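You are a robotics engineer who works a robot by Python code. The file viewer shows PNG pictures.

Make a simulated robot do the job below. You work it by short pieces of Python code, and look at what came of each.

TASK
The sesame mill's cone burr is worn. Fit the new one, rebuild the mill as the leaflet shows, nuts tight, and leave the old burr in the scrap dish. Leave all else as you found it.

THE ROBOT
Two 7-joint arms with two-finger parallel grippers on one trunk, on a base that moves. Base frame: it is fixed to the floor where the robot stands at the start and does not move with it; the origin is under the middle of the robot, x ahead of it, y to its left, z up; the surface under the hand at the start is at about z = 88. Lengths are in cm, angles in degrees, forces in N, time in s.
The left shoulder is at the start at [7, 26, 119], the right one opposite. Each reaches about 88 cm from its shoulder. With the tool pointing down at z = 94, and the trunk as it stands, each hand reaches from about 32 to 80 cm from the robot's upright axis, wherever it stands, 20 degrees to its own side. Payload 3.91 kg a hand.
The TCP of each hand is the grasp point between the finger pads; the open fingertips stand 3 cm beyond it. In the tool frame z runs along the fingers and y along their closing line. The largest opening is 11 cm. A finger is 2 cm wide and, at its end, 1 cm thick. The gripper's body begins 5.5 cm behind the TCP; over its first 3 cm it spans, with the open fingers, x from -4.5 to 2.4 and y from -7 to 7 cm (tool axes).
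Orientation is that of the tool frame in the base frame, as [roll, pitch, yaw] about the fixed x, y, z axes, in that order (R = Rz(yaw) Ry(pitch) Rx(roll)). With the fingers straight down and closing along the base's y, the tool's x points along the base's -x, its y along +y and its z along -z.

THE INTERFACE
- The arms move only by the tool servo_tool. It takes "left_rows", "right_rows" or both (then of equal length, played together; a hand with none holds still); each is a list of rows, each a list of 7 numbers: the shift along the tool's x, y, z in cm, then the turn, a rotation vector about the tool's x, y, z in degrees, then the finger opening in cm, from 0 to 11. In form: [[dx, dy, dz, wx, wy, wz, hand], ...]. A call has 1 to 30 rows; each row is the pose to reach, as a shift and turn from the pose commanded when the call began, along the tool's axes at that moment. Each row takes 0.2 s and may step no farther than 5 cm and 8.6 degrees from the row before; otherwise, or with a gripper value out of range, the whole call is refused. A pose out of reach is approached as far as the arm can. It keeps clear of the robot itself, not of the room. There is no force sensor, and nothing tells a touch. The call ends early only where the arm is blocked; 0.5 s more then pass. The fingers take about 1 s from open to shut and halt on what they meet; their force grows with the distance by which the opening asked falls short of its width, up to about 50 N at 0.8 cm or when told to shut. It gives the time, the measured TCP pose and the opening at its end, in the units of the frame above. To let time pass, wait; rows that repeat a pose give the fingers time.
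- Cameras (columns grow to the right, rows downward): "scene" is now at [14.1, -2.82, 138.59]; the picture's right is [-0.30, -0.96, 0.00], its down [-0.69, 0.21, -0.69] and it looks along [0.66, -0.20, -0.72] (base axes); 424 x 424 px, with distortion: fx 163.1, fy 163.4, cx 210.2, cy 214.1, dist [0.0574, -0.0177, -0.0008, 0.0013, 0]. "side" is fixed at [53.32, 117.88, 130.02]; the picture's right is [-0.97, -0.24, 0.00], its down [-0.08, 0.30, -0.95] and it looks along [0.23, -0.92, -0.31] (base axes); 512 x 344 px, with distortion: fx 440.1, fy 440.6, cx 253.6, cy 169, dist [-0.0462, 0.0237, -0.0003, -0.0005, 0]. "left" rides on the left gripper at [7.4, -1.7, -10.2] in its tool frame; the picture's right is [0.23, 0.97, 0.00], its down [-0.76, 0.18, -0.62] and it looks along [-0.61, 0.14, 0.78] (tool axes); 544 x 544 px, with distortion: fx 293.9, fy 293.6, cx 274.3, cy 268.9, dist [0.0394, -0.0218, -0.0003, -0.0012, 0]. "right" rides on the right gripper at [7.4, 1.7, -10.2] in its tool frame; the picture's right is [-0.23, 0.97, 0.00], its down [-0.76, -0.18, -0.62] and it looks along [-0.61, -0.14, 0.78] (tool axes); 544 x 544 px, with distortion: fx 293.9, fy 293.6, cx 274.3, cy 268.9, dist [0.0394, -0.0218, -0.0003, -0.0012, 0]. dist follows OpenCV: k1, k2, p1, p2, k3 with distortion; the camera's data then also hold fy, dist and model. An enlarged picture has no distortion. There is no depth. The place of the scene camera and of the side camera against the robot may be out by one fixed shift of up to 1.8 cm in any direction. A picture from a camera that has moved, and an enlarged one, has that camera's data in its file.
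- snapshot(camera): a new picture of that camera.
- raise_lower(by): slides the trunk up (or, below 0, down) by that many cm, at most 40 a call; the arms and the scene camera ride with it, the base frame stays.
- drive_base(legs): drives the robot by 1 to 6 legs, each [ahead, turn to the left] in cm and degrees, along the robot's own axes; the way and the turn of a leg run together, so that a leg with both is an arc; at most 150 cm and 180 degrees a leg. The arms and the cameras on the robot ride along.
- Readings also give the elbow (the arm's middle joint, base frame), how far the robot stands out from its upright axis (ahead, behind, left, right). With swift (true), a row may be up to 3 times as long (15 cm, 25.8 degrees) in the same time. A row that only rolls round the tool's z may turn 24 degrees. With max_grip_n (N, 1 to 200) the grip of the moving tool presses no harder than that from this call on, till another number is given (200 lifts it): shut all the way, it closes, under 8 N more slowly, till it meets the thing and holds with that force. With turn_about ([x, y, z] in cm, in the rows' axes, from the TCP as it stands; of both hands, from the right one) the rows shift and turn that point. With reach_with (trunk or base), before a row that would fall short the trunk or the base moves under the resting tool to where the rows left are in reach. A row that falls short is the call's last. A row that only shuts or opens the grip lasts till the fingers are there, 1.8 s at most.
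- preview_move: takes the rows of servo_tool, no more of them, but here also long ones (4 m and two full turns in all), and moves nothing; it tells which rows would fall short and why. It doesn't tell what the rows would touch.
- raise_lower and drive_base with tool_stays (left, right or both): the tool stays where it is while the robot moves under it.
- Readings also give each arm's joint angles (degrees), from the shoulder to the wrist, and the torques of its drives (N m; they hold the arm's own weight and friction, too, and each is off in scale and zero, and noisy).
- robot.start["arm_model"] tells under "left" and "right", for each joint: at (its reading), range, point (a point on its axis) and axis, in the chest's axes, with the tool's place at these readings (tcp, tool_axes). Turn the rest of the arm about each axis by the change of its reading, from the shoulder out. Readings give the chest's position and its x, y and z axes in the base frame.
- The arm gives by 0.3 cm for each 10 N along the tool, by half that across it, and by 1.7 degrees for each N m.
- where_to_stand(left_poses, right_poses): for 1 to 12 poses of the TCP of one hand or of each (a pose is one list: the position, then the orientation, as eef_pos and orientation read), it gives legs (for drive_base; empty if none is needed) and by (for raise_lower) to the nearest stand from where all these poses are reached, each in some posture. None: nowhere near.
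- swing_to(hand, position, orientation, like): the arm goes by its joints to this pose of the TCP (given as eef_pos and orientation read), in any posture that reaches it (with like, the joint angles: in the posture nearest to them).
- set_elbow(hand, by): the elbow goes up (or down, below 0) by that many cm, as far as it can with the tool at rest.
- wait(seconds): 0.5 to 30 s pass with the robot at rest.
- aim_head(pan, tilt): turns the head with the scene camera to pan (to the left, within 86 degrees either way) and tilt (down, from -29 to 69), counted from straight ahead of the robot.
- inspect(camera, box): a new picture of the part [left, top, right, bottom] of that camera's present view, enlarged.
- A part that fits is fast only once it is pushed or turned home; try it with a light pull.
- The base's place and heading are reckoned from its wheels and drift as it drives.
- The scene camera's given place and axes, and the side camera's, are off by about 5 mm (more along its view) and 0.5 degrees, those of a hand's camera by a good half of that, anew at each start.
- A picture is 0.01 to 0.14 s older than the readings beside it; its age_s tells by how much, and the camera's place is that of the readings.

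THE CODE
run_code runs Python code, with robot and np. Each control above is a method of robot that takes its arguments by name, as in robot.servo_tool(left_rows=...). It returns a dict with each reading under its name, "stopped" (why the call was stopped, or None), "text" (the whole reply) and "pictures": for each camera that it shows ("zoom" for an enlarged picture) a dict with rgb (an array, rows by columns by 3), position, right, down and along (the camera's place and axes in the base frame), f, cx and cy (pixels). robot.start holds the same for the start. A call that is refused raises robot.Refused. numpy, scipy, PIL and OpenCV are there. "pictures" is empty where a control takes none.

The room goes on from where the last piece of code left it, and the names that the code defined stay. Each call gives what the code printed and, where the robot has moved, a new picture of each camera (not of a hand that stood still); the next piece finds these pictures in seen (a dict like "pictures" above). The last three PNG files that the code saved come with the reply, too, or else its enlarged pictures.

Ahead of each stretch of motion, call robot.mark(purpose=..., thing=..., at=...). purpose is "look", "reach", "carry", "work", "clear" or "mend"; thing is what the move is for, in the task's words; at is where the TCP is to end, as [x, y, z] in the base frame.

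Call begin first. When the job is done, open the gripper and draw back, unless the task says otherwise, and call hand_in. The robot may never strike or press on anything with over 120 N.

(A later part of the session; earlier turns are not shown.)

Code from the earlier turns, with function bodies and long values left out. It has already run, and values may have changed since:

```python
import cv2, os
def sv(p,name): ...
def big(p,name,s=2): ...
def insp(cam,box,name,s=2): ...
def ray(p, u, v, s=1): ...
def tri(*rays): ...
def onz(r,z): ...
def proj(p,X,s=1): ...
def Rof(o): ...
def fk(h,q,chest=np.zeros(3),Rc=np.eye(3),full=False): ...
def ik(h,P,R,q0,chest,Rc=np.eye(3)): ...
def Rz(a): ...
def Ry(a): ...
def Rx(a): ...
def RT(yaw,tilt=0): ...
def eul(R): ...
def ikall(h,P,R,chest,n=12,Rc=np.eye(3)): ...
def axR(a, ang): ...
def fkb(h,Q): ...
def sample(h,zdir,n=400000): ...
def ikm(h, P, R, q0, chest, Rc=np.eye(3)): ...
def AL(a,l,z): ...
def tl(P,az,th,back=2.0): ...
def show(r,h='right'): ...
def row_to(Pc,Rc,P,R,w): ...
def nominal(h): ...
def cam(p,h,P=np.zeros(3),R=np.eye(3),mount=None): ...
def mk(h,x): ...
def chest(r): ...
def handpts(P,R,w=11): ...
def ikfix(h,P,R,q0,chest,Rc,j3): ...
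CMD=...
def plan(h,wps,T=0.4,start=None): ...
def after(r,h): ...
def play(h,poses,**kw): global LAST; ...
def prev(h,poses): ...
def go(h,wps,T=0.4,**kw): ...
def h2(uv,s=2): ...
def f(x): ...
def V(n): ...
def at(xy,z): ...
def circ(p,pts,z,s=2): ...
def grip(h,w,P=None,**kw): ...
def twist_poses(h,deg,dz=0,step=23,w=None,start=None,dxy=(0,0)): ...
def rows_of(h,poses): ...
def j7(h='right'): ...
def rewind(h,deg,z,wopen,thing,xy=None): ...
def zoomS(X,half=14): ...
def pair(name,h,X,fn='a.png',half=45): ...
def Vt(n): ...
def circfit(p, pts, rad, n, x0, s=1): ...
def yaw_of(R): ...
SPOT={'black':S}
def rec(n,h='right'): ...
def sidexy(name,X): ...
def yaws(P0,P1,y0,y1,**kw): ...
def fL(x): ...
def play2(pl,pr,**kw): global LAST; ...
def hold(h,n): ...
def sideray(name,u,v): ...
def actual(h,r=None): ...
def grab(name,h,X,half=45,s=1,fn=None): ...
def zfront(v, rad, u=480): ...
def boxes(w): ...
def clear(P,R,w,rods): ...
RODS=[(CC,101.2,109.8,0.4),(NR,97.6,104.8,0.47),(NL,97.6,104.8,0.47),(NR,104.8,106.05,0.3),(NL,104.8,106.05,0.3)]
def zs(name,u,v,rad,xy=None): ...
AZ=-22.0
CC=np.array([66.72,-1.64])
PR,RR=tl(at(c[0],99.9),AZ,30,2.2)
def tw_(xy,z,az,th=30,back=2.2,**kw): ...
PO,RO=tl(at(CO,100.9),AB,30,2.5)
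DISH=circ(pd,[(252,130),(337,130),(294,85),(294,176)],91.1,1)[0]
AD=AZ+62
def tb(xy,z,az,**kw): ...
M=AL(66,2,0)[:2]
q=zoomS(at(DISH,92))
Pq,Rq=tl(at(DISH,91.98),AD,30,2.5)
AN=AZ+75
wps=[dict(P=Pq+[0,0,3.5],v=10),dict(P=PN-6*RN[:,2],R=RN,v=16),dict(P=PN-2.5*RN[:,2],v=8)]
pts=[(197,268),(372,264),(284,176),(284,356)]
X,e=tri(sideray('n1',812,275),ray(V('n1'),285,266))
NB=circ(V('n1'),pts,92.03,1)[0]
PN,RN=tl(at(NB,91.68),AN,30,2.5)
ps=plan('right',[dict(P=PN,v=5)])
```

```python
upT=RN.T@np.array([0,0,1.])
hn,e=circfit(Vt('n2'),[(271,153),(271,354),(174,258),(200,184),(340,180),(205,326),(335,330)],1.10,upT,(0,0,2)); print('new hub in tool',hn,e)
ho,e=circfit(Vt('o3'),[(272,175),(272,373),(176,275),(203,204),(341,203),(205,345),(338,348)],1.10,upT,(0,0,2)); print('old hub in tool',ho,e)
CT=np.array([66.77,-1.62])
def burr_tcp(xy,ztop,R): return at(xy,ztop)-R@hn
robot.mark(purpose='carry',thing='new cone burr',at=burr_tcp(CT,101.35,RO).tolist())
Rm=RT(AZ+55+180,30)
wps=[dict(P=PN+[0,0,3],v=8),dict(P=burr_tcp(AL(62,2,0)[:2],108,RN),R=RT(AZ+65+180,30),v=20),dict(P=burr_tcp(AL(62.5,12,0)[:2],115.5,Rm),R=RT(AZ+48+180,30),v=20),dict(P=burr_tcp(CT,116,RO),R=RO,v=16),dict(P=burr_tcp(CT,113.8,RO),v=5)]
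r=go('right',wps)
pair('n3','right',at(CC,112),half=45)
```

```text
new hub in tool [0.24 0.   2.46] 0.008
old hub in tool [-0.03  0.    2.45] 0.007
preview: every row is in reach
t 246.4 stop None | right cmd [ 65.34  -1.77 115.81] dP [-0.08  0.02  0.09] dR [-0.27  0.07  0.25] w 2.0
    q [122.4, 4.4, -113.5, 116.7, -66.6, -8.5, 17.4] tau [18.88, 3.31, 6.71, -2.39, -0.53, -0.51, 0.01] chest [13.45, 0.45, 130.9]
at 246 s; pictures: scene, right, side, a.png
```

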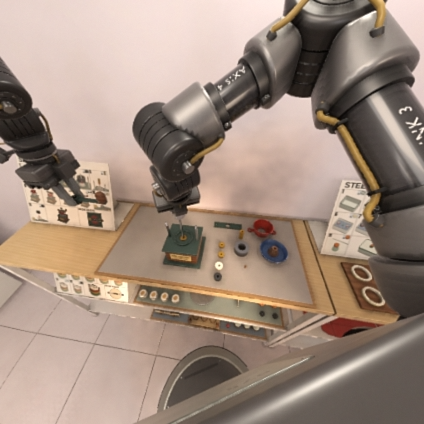

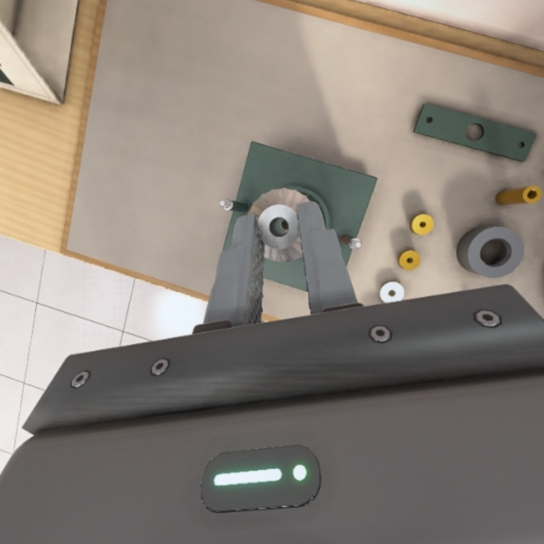

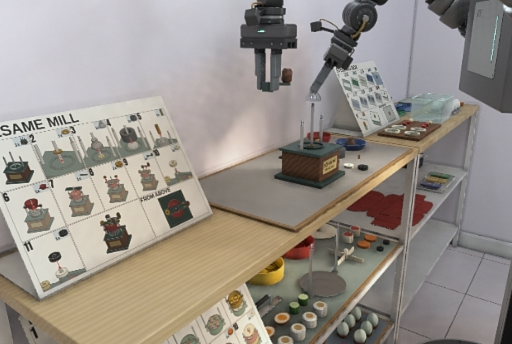

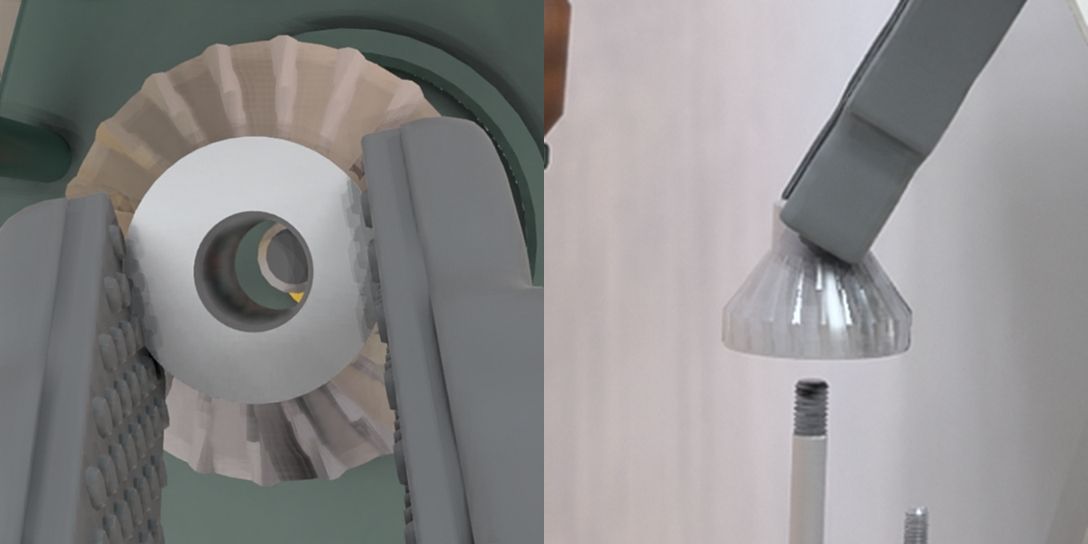

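```python
p=V('n3'); Pa,Ra=actual('right'); H=Pa+Ra@hn; print('hub top model',H)
top=onz(ray(p,254,271),H[2]); bot=onz(ray(p,283,265),H[2]-3.28); tip=onz(ray(p,293,257),109.75)
print('top',top,'bottom hole',bot,'tip',tip,'offset',tip[:2]-bot[:2])
print('side: burr bottom centre vs tip',sidexy('n3',[bot,tip]),'obs 816.5, 812')
```

```text
hub top model [ 66.71  -1.61 113.86]
top [ 66.72  -1.62 113.86] bottom hole [ 66.72  -1.59 110.58] tip [ 66.79  -1.64 109.75] offset [ 0.07 -0.04]
side: burr bottom centre vs tip [[812.41 347.1 ]
 [808.19 383.26]] obs 816.5, 812
at 246 s; pictures: none, as the robot has not moved
```

```python
CT2=CT+np.array([0.08,-0.05])
r=go('right',[dict(P=burr_tcp(CT2,113.5,RO),v=2),dict(P=burr_tcp(CT2,110.8,RO),v=3)])
pair('n4','right',at(CC,110),half=45)
```

```text
preview: every row is in reach
t 248.4 stop None | right cmd [ 65.42  -1.82 112.81] dP [-0.1   0.06 -0.08] dR [-0.18  0.08  0.1 ] w 2.0
    q [119.0, 3.4, -116.0, 116.5, -65.5, -12.5, 17.9] tau [19.1, 2.77, 6.07, -2.49, -0.66, -0.73, 0.0] chest [13.39, 0.41, 130.89]
at 248 s; pictures: scene, right, side, a.png
```

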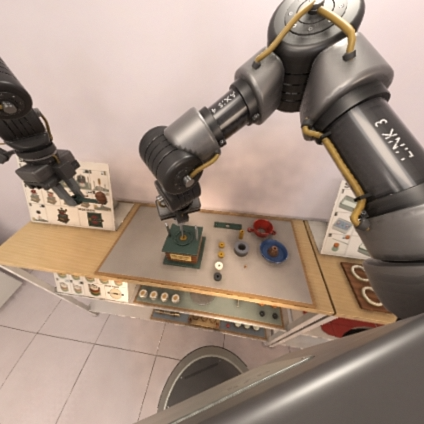

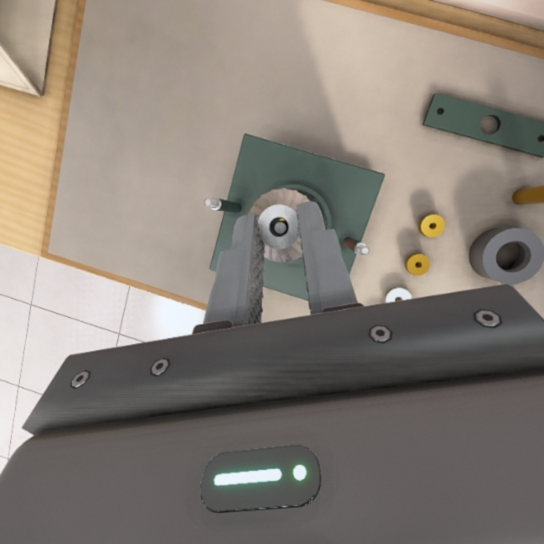

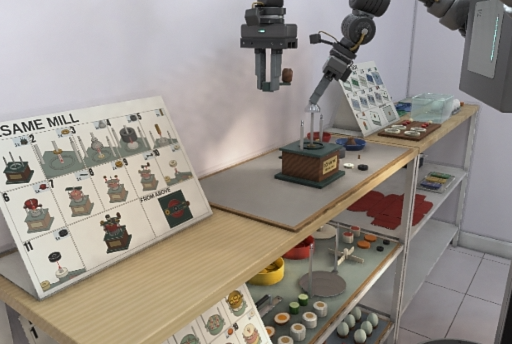

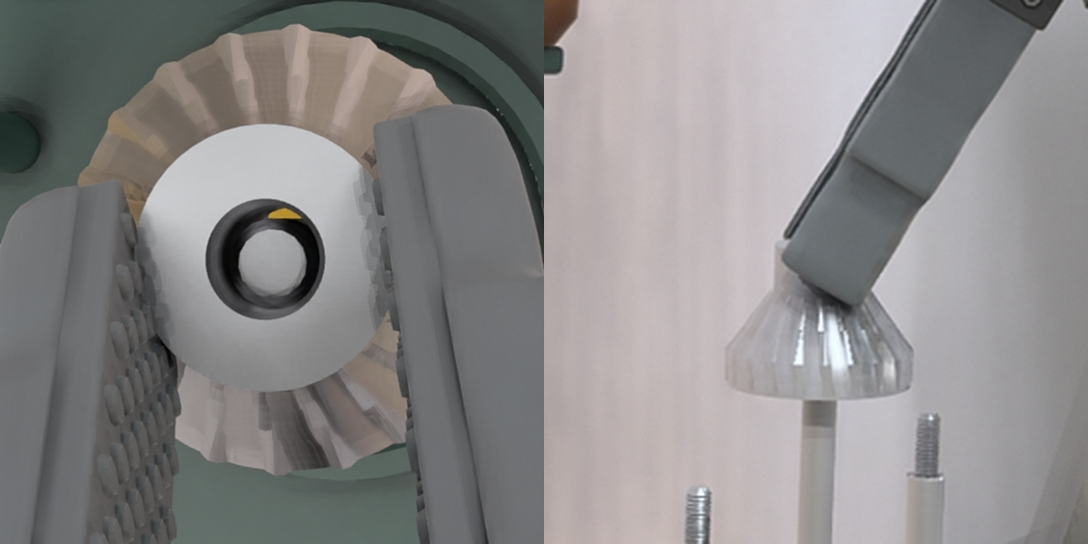

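```python
CT2=CT+np.array([0.04,-0.02])
r=go('right',[dict(P=burr_tcp(CT2,102.5,RO),v=7),dict(P=burr_tcp(CT2,101.28,RO),v=3)])
pair('n5','right',at(CC,101.2),'b.png',half=60)
robot.mark(purpose='clear',thing='new cone burr',at=CMD['right'][0].tolist())
r=grip('right',3.2)
pair('n6','right',at(CC,101.2),half=60)
```

```text
preview: every row is in reach
t 250.7 stop None | right cmd [ 65.38  -1.79 103.29] dP [ 0.09  0.06 -0.04] dR [-0.17 -0.02  0.1 ] w 2.0
    q [107.5, 0.4, -122.5, 113.2, -62.7, -24.3, 17.7] tau [20.61, 1.47, 6.78, -0.76, -0.56, -0.54, 0.06] chest [13.43, 0.41, 130.93]
t 251.5 stop None | right cmd [ 65.38  -1.79 103.29] dP [ 0.14  0.08 -0.05] dR [-0.17 -0.02  0.1 ] w 3.2
    q [107.5, 0.5, -122.5, 113.1, -62.7, -24.3, 17.5] tau [19.59, 1.81, 5.82, -0.13, -0.47, -0.42, 0.04] chest [13.42, 0.41, 130.94]
at 252 s; pictures: scene, right, side, b.png, a.png
```

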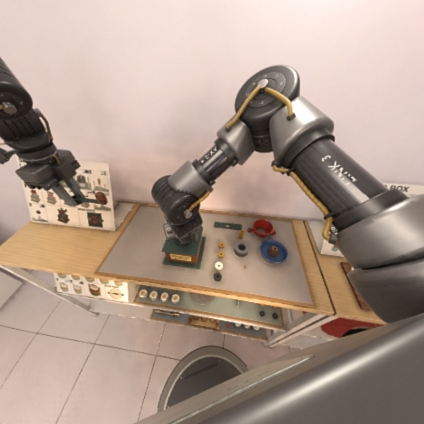

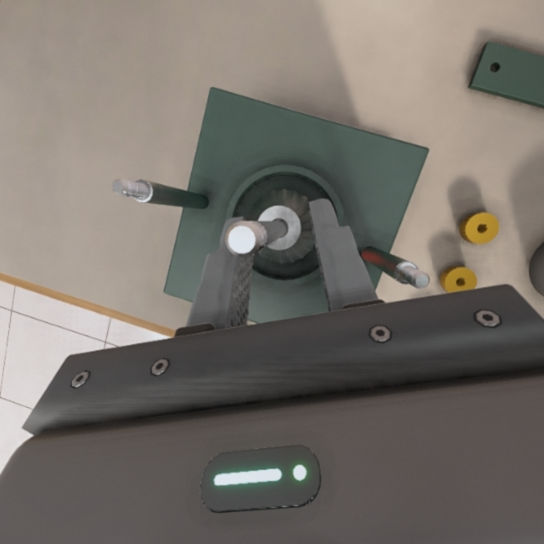

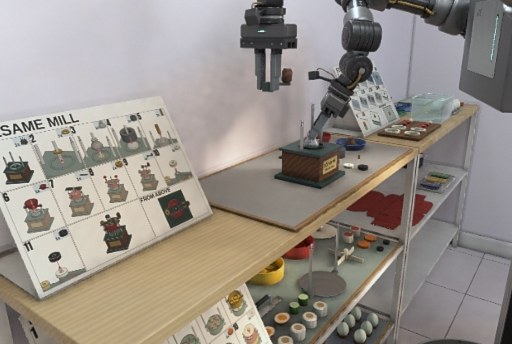

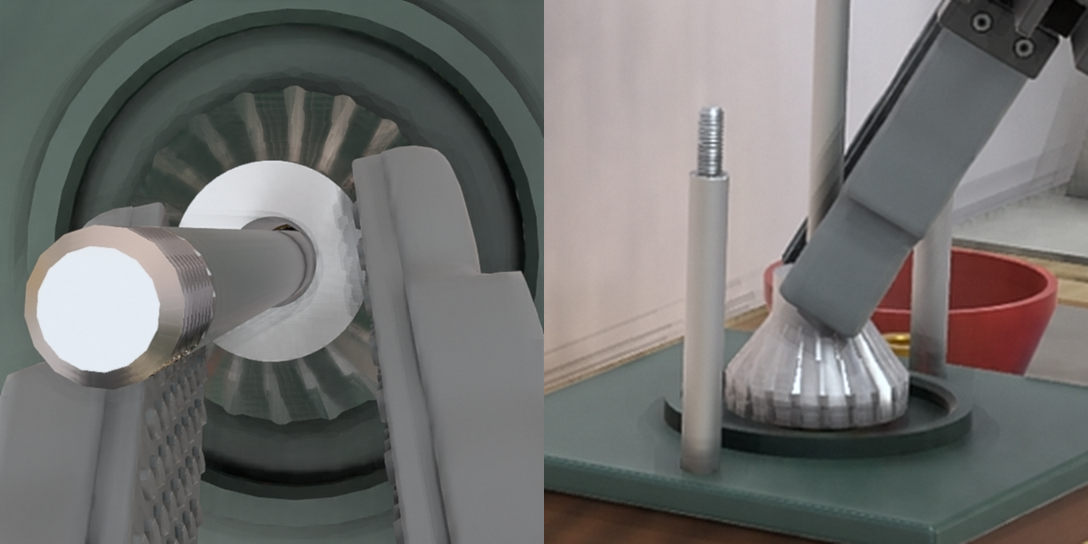

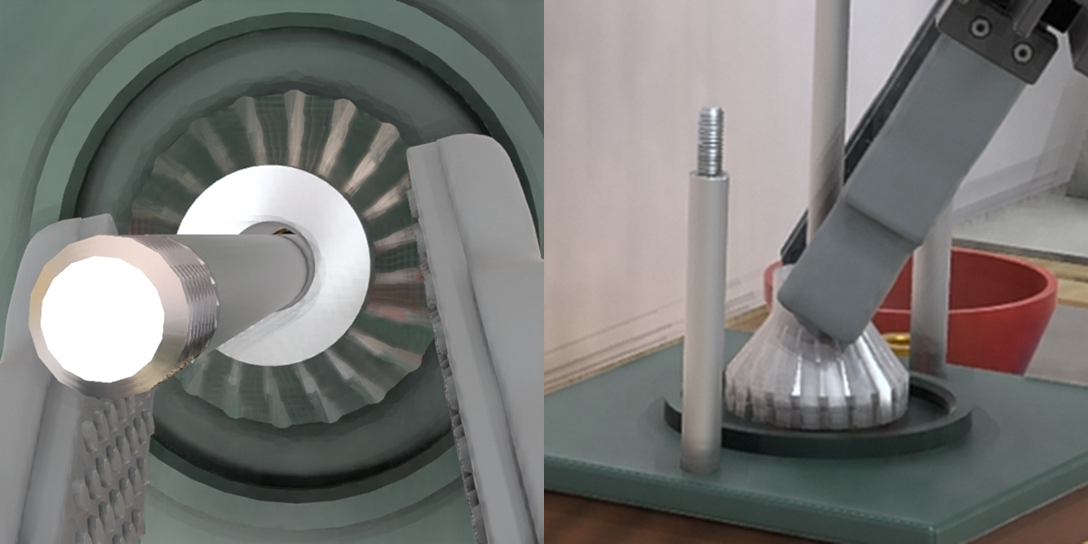

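```python
c=circ(V('w4'),[(118,268),(435,266),(277,108),(277,428)],91.62,1); print(c,SPOT['ring'])
SR=c[0]
Pg,Rg=tl(at(SR,90.92),AZ+25,30,2.2)
robot.mark(purpose='reach',thing='ring burr',at=Pg.tolist())
P0=CMD['right'][0]
wps=[dict(P=P0-3*RO[:,2],v=8),dict(P=P0-8.5*RO[:,2],v=14),dict(P=AL(60.5,14.5,112.5),v=18),dict(P=AL(65,4,107),R=Rg,v=22,w=6),dict(P=Pg+[0,0,5],w=7.0,v=20),dict(P=Pg,v=7)]
ps=plan('right',wps); mc=min(min(clear(*p,RODS)) for p in ps); print(mc); assert mc>0.5
r=go('right',wps)
grab('x1','right',at(SR,91.5),110,1,'a.png')
```

```text
(array([ 61.  , -24.35]), np.float64(2.997), np.float64(0.002)) [ 61.11 -24.4 ]
1.19
preview: every row is in reach
t 255.4 stop None | right cmd [ 59.9  -24.41  92.83] dP [0.03 0.   0.01] dR [-0.09  0.1  -0.25] w 7.01
    q [87.4, 41.0, -125.5, 127.7, -53.2, -52.8, -13.0] tau [16.57, 0.66, 6.31, 3.28, 0.13, -0.37, 0.03] chest [13.42, 0.52, 131.32]
at 255 s; pictures: scene, right, side, a.png
```

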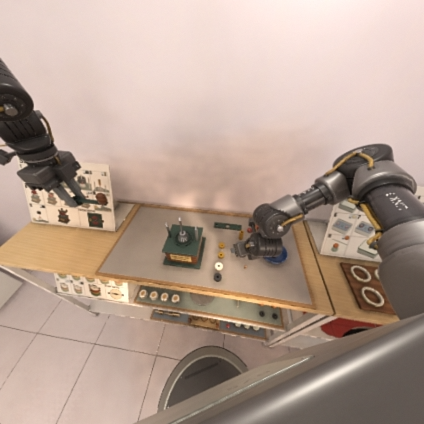

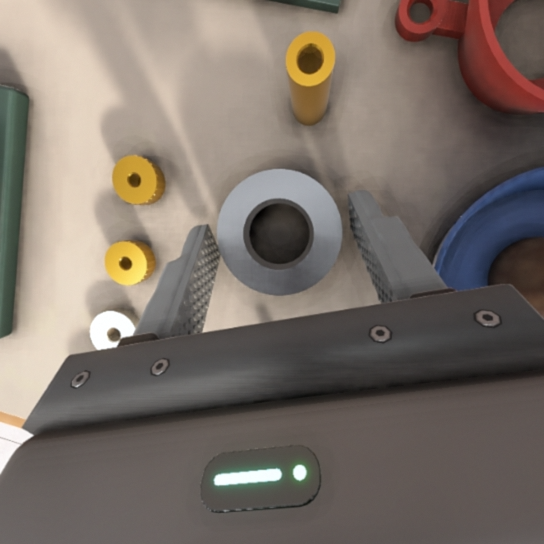

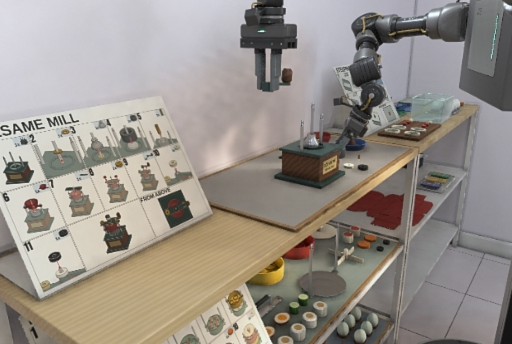

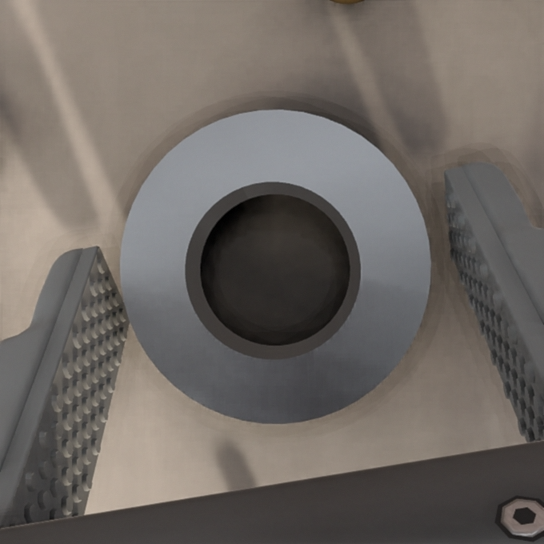

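```python
r=grip('right',0,max_grip_n=35)
grab('x2','right',at(SR,91.5),110,1,'b.png')
CRt=np.array([66.78,-1.63])
robot.mark(purpose='carry',thing='ring burr',at=tl(at(CRt,99.85),AZ,30,2.2)[0].tolist())
M=AL(64,8,0)[:2]
r=go('right',[tw_(SR,94,AZ+25,v=8),tw_(SR,104,AZ+25,v=20),tw_(M,113.5,AZ+18,v=20),tw_(CRt,115,AZ,v=16),tw_(CRt,111,AZ,v=6),tw_(CRt,104,AZ,v=8),tw_(CRt,101.0,AZ,v=4)])
grab('x3','right',at(CC,101.5),110,2,'c.png')
pair('x3b','right',at(CC,100.5),half=55)
```

```text
t 256.7 stop None | right cmd [ 59.9  -24.41  92.83] dP [ 0.05  0.02 -0.01] dR [-0.09  0.1  -0.25] w 5.95
    q [87.4, 41.0, -125.4, 127.7, -53.2, -52.8, -12.9] tau [14.93, -0.69, 5.44, 3.68, 0.06, 0.16, 0.13] chest [13.44, 0.51, 131.32]
preview: every row is in reach
t 262.5 stop None | right cmd [ 65.76  -1.22 102.91] dP [-0.01  0.08 -0.07] dR [ 0.17 -0.28 -0.05] w 5.95
    q [108.9, -10.5, -125.5, 103.3, -69.9, -11.1, 47.0] tau [19.7, 2.64, 5.57, -1.61, -1.08, -0.48, 0.03] chest [13.39, 0.35, 130.93]
at 263 s; pictures: scene, right, side, b.png, c.png, a.png
```

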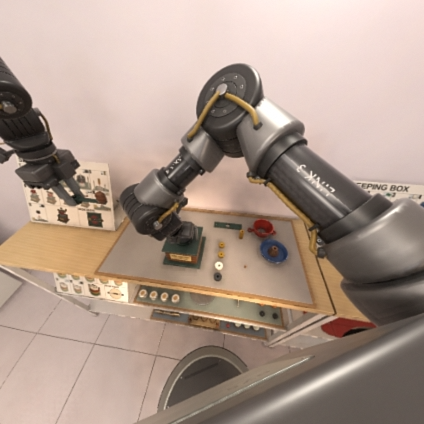

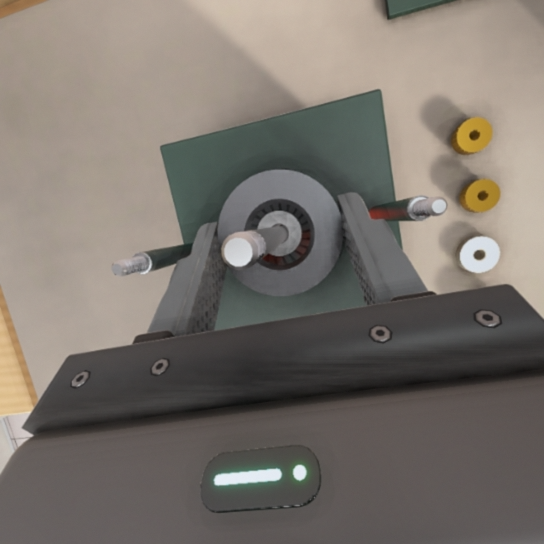

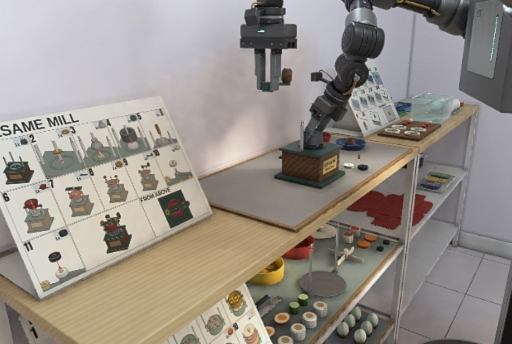

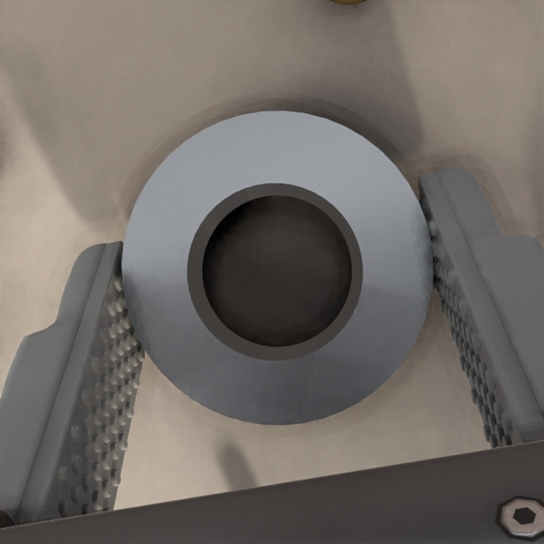

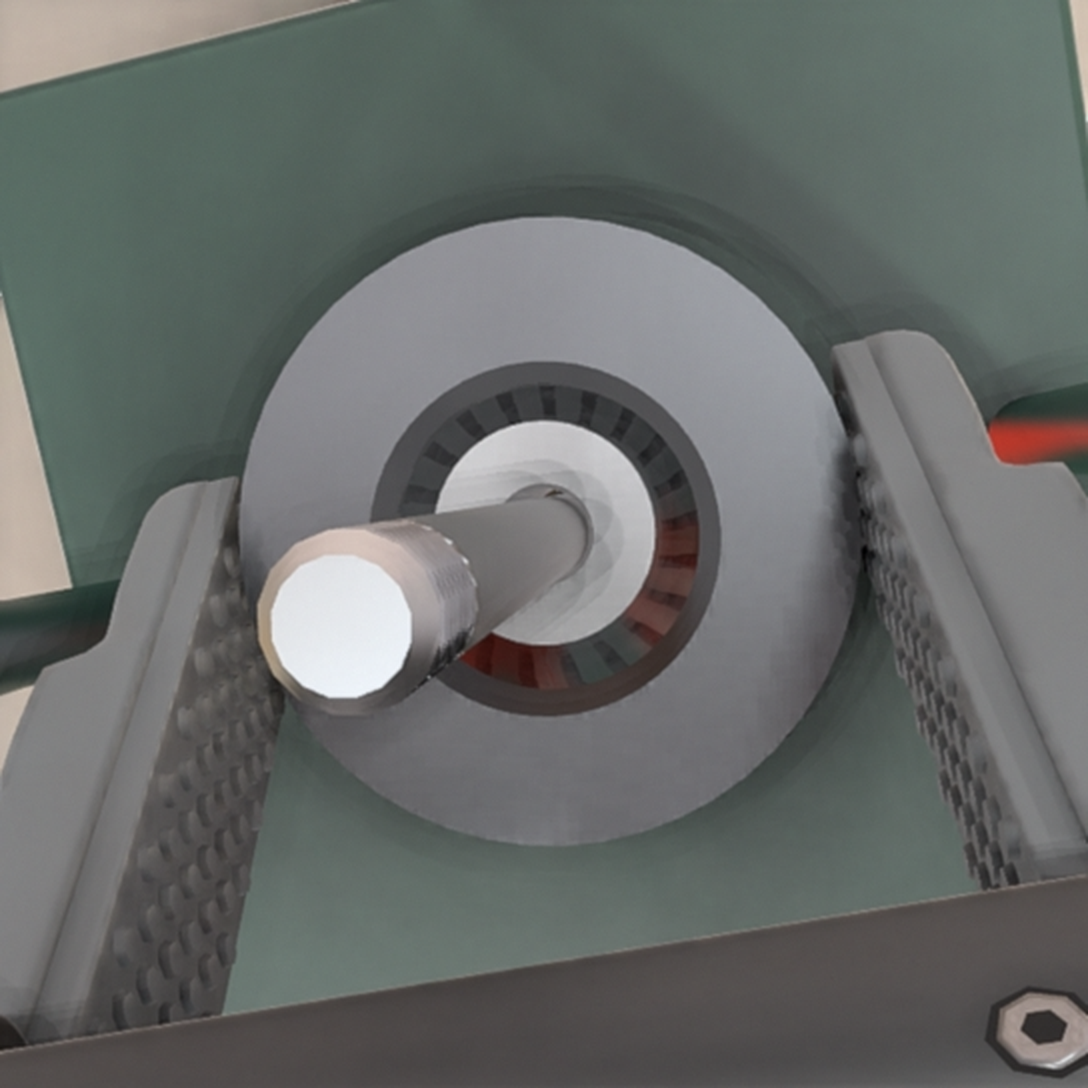

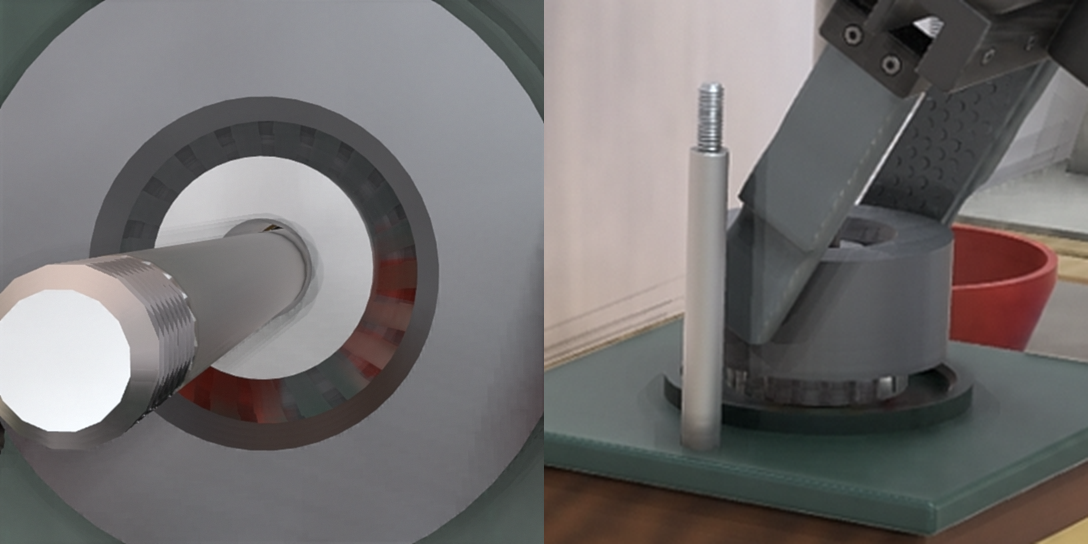

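```python
r=go('right',[tw_(CRt+[0.02,-0.02],99.82,AZ,v=2.5)])
pair('x4','right',at(CC,100.5),'b.png',half=80)
robot.mark(purpose='clear',thing='ring burr',at=CMD['right'][0].tolist())
r=grip('right',6.65)
pair('x5','right',at(CC,100.5),half=80)
print('ring top',zs('x5',860,307,3.0))
```

```text
preview: every row is in reach
t 263.9 stop None | right cmd [ 65.78  -1.24 101.73] dP [-0.05  0.04  0.03] dR [ 0.2   0.03 -0.  ] w 5.95
    q [107.5, -10.8, -126.3, 102.6, -69.6, -12.1, 46.9] tau [19.09, 3.16, 5.05, -1.03, -1.19, -0.31, 0.12] chest [13.37, 0.36, 130.94]
t 264.7 stop None | right cmd [ 65.78  -1.24 101.73] dP [-0.09 -0.05 -0.02] dR [ 0.2   0.03 -0.  ] w 6.65
    q [107.5, -10.7, -126.4, 102.6, -69.6, -12.2, 46.9] tau [19.03, 2.07, 4.86, -1.16, -1.0, -0.19, 0.02] chest [13.37, 0.34, 130.93]
ring top 100.67
at 265 s; pictures: scene, right, side, b.png, a.png
```

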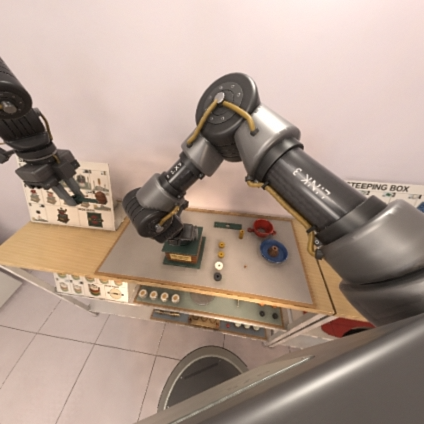

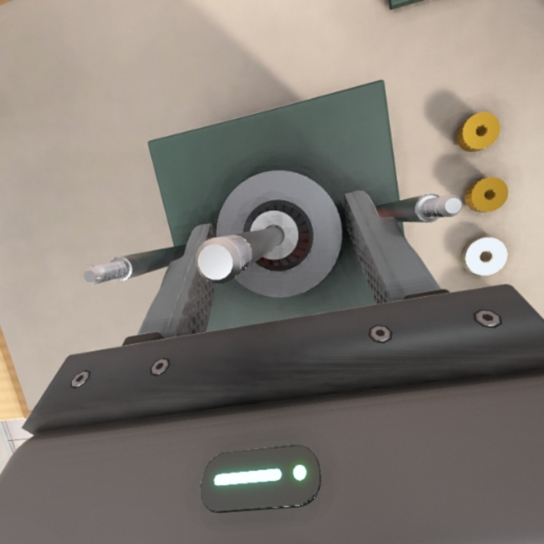

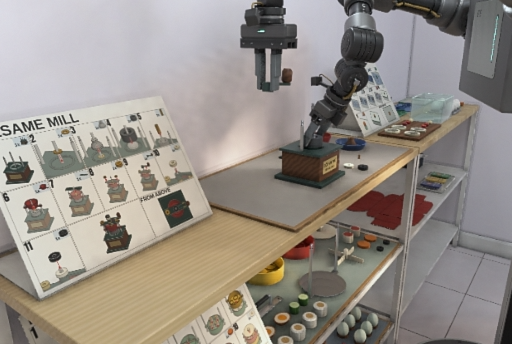

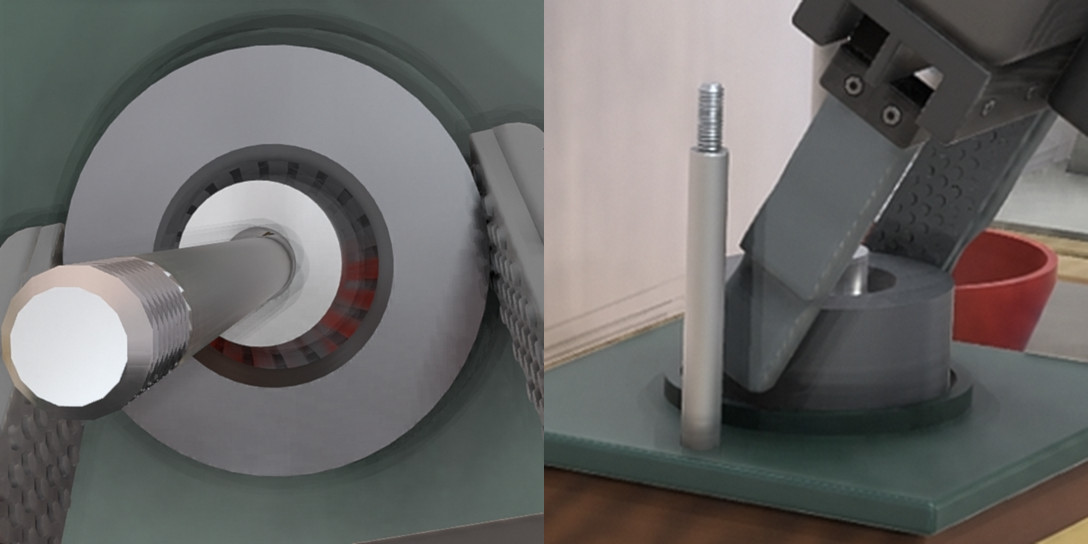

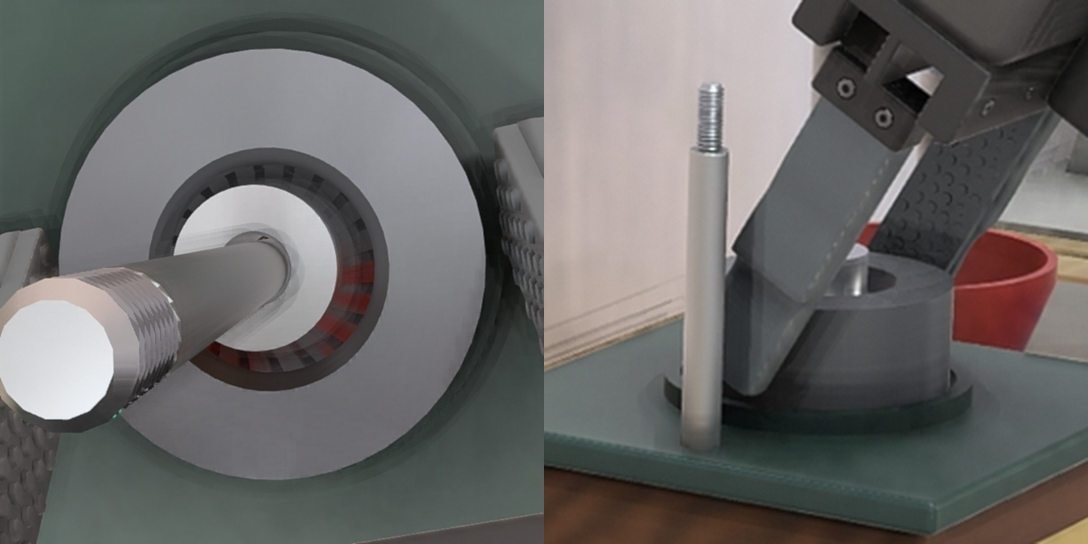

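```python
c=circ(V('v4'),[(191,350),(377,348),(284,272),(284,427)],93.42,1); print(c,SPOT['sleeve'])
SS=c[0]
robot.mark(purpose='reach',thing='brass sleeve',at=at(SS,94.85).tolist())
P0=CMD['right'][0]
wps=[dict(P=P0-3*RR[:,2],v=6),dict(P=P0-9.5*RR[:,2],v=12),dict(P=AL(56.5,16,111.3),R=RT(-198,25),v=18),dict(P=AL(65,4,108),R=RT(-183,10),v=22,w=4.5),dict(P=at(SS,100.5),R=RT(-170),w=3.0,v=18),dict(P=at(SS,94.85),v=7)]
ps=plan('right',wps); mc=[min(clear(*p,RODS)) for p in ps]; print(mc); assert min(mc[2:])>0.3
r=go('right',wps)
grab('y1','right',at(SS,92),55,1,'a.png')
```

```text
(array([ 67.17, -26.73]), np.float64(0.893), np.float64(0.001)) [ 67.24 -26.58]
[np.float64(0.14), np.float64(0.35), np.float64(0.57), np.float64(0.86), np.float64(1.8), np.float64(2.87), np.float64(3.23), np.float64(3.66), np.float64(3.23), np.float64(3.64), np.float64(7.09), np.float64(9.69), np.float64(10.17), np.float64(11.15), np.float64(12.26), np.float64(12.72), np.float64(12.72), np.float64(12.72), np.float64(12.72), np.float64(12.72)]
preview: every row is in reach
t 269.2 stop None | right cmd [ 67.17 -26.73  94.85] dP [-0.24 -0.02 -0.06] dR [-0.02  0.1   0.  ] w 2.96
    q [96.6, 35.7, -123.6, 98.0, -59.8, 1.4, -35.7] tau [20.73, -1.14, 6.77, 0.2, -0.08, 0.01, 0.09] chest [13.37, 0.48, 131.13]
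at 269 s; pictures: scene, right, side, a.png
```

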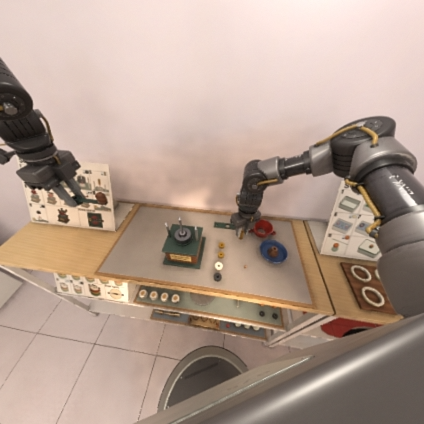

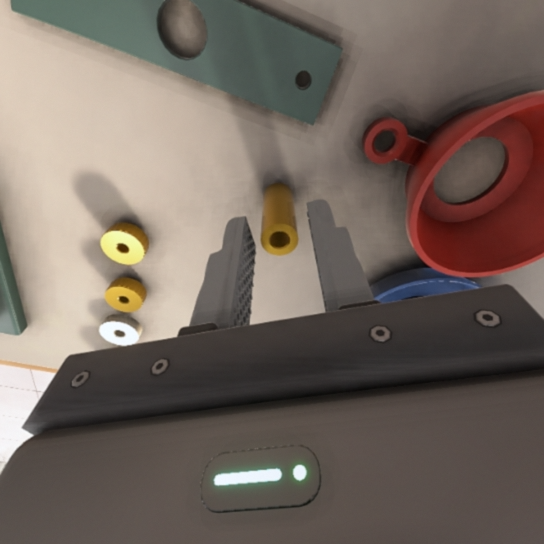

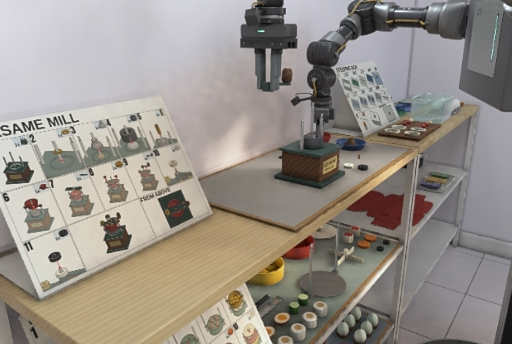

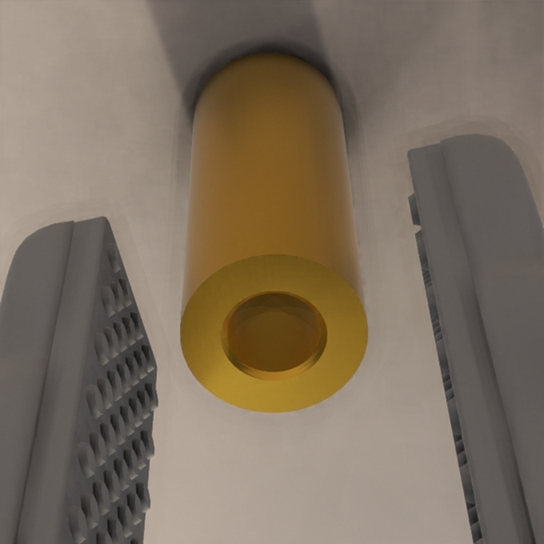

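```python
r=grip('right',0,at(SS+[0.14,0],94.85),max_grip_n=25)
g=grab('y2','right',at(SS,92),55,1,'b.png')
def autocirc(p,c0,rad,n,rng=0.12,skip=()):
    # refine a circle's centre (known radius, normal) from image edges near its outline
    img=cv2.GaussianBlur(np.asarray(p['rgb']).astype(np.float32),(0,0),1.0)
    n=np.array(n,float); e1=np.cross(n,[0.3,0.5,0.8]); e1/=np.linalg.norm(e1); e2=np.cross(n,e1); pts=[]
    for a in np.radians(np.arange(0,360,5)):
        d=np.cos(a)*e1+np.sin(a)*e2; rr=np.linspace(rad-rng,rad+rng,41); uv=proj(p,np.array(c0)+rr[:,None]*d).astype(np.float32)
        if uv.min()<2 or uv.max()>541: continue
        v=cv2.remap(img,uv[None,:,0],uv[None,:,1],cv2.INTER_LINEAR)[0]; gm=np.linalg.norm(v[2:]-v[:-2],axis=1); k=gm.argmax()
        if gm[k]>4: pts.append(uv[k+1])
    return pts
Pa,Ra=actual('right'); print(Pa)
```

```text
t 270.3 stop None | right cmd [ 67.31 -26.73  94.85] dP [ 0.05  0.04 -0.17] dR [-0. -0.  0.] w 1.72
    q [96.4, 35.5, -123.6, 97.3, -59.7, 1.6, -36.0] tau [19.37, -1.36, 6.65, 0.83, -0.19, 0.18, 0.06] chest [13.39, 0.5, 131.13]
[ 67.35 -26.7   94.72]
at 270 s; pictures: scene, right, side, b.png
```

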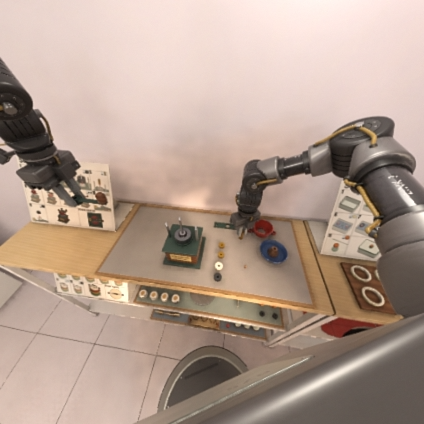

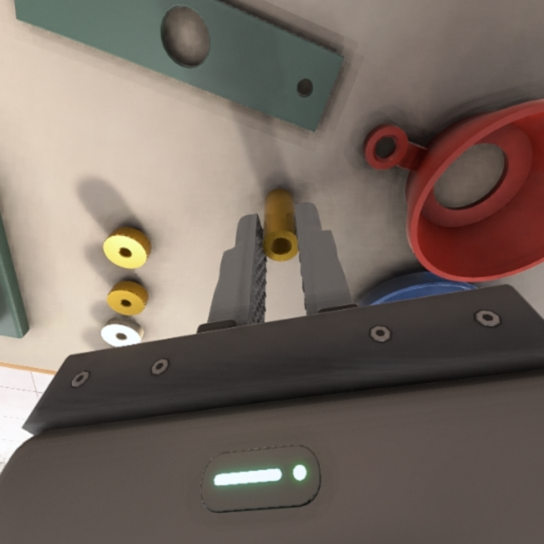

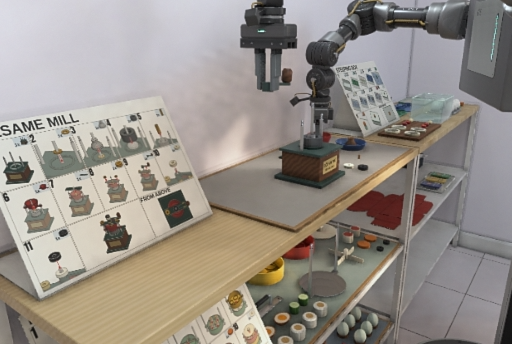

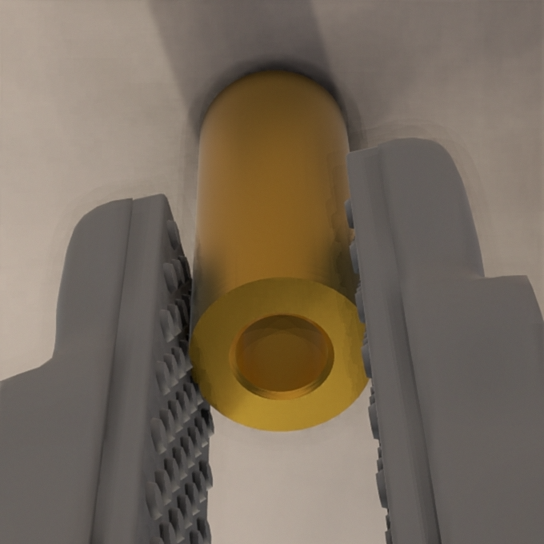

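```python
hs=onz(ray(Vt('y2'),282,354),1.3); print('sleeve top in tool',hs, 'earlier',onz(ray(Vt('v3'),282,355),1.45))
RS=RT(-170)
def tcp_for(xy,z,R,h): 
    P=at(xy,z); P[:2]-=(R@h)[:2]; return P
CT=np.array([66.75,-1.63])
robot.mark(purpose='carry',thing='brass sleeve',at=tcp_for(CT,107.3,RS,hs).tolist())
M=AL(67,12,0)[:2]
r=go('right',[dict(P=at(SS+[0.14,0],98),v=9),dict(P=at(SS,108),v=22),dict(P=at(M,118),v=22),dict(P=tcp_for(CT,118.8,RS,hs),v=16),dict(P=tcp_for(CT,116.45,RS,hs),v=5)])
pair('y3','right',at(CC,110.5),half=55)
g=grab('y3b','right',at(CC,106),130,2,'b.png')
```

```text
sleeve top in tool [-0.11  0.02  1.3 ] earlier [-0.05  0.03  1.45]
preview: every row is in reach
t 274.0 stop None | right cmd [ 66.85  -1.6  116.45] dP [-0.07 -0.02 -0.17] dR [-0.02  0.1   0.  ] w 1.72
    q [118.5, 3.9, -113.6, 89.5, -68.7, 28.6, -11.7] tau [20.57, 2.94, 6.78, -2.82, -0.06, -0.02, 0.09] chest [13.36, 0.39, 130.98]
at 274 s; pictures: scene, right, side, a.png, b.png
```

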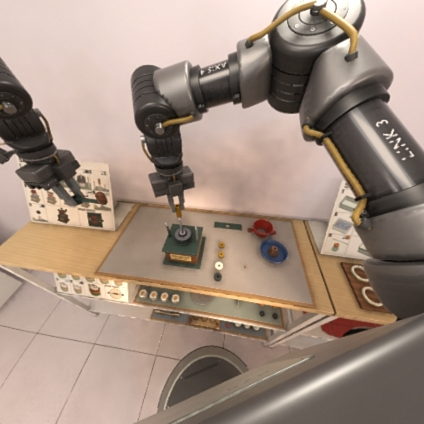

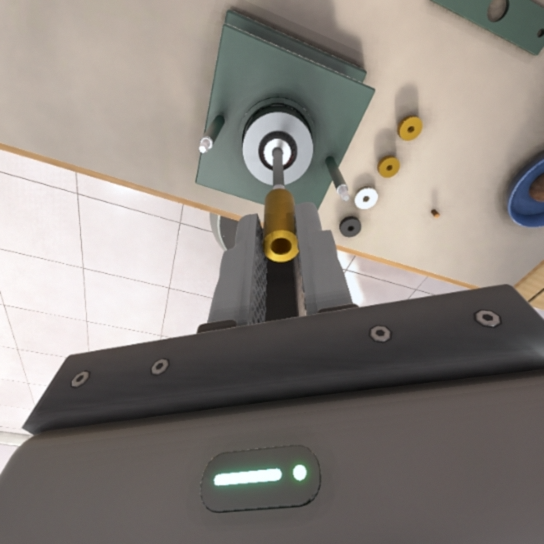

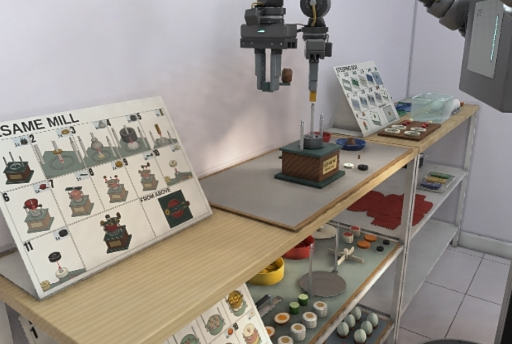

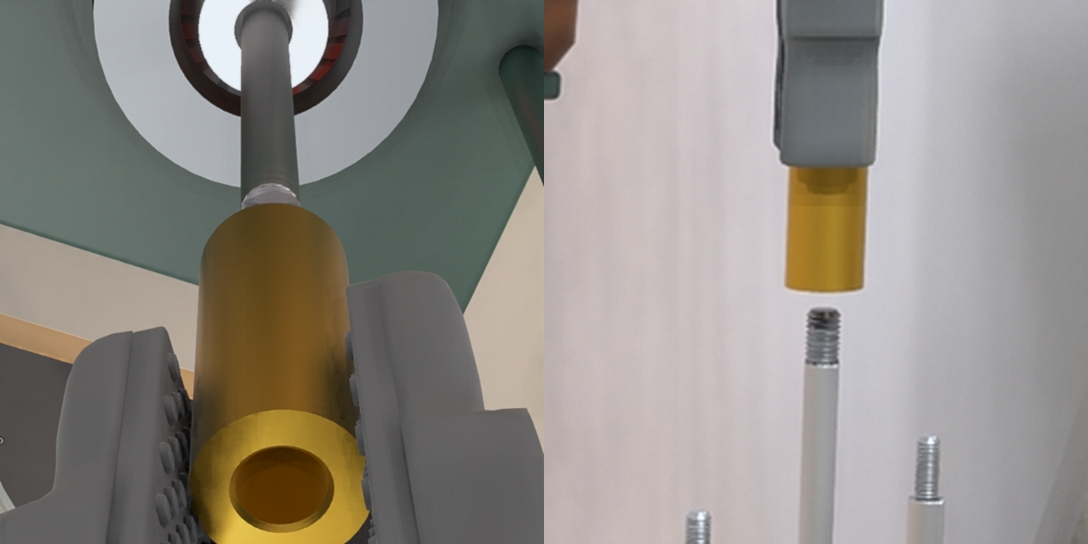

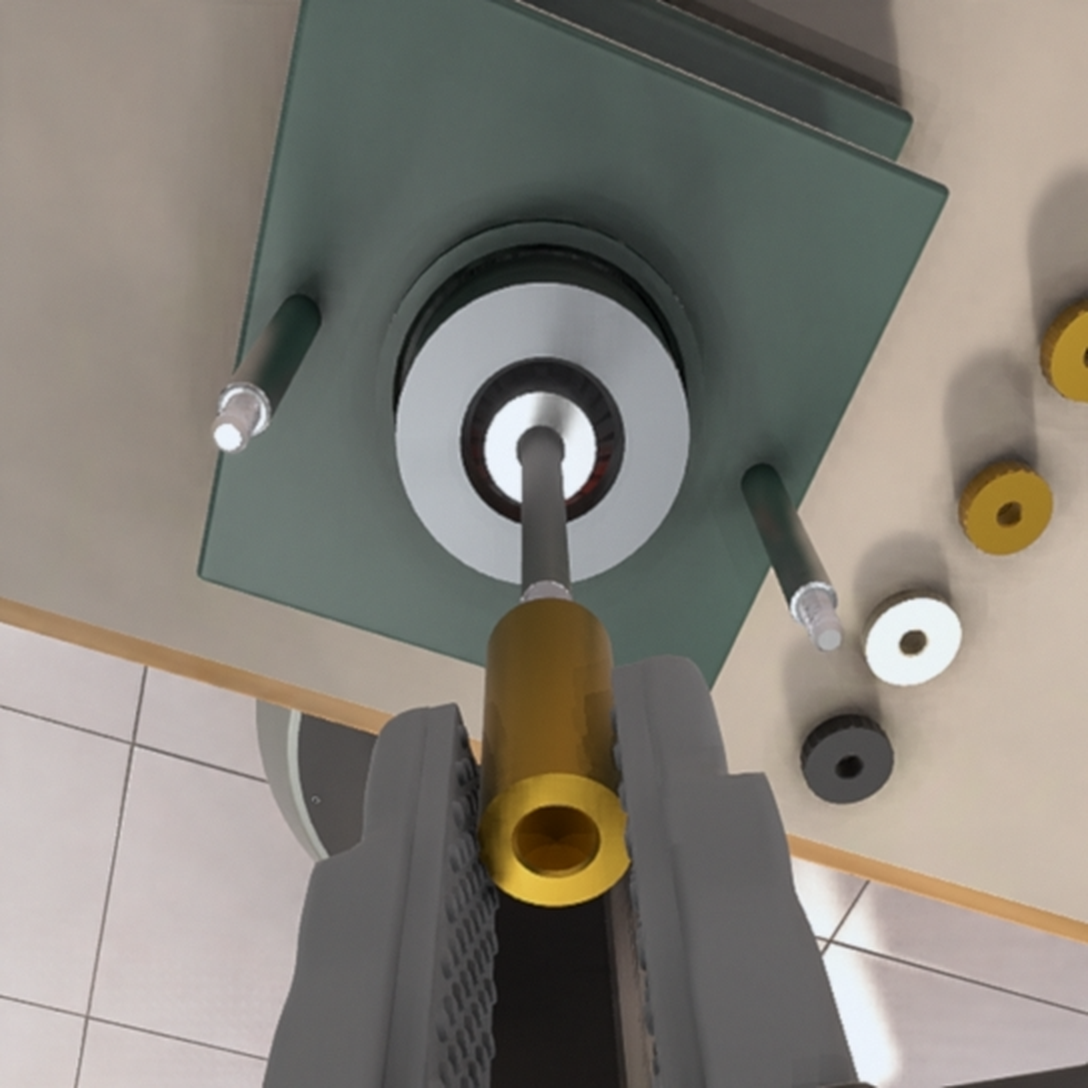

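```python
g=grab('peg','right',at(NB,89.2),22,1,'a.png')
q=zoomS(at(NB,89.5)); big(q,'b.png',2)
```

```text
at 274 s; pictures: a.png, b.png
```

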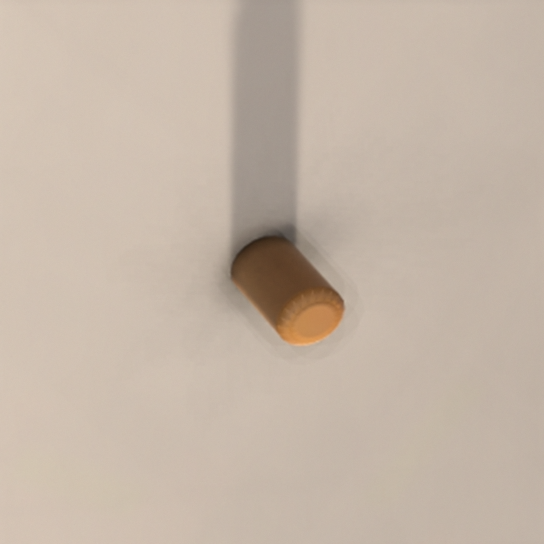

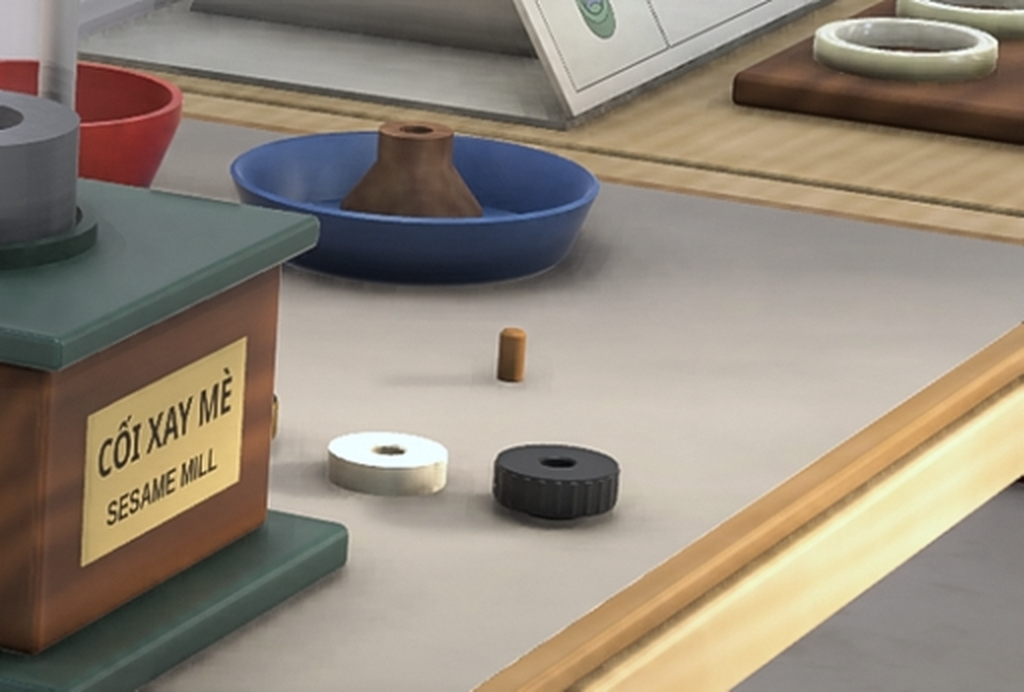

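```python
r=go('right',[dict(P=tcp_for(CT,114.8,RS,hs),v=2.5),dict(P=tcp_for(CT,108.5,RS,hs),v=7),dict(P=tcp_for(CT,107.32,RS,hs),v=3)])
pair('y4','right',at(CC,105.5),'b.png',half=55)
print('sleeve bottom',zs('y4',810,473,0.88))
```

```text
preview: every row is in reach
t 276.7 stop None | right cmd [ 66.85  -1.6  107.32] dP [-0.07  0.04 -0.05] dR [-0.02  0.1   0.  ] w 1.72
    q [109.5, 3.1, -117.6, 90.3, -63.4, 19.3, -9.8] tau [21.6, 1.75, 7.02, -1.97, -0.08, 0.0, 0.06] chest [13.45, 0.38, 131.04]
sleeve bottom 101.25
at 277 s; pictures: scene, right, side, b.png
```

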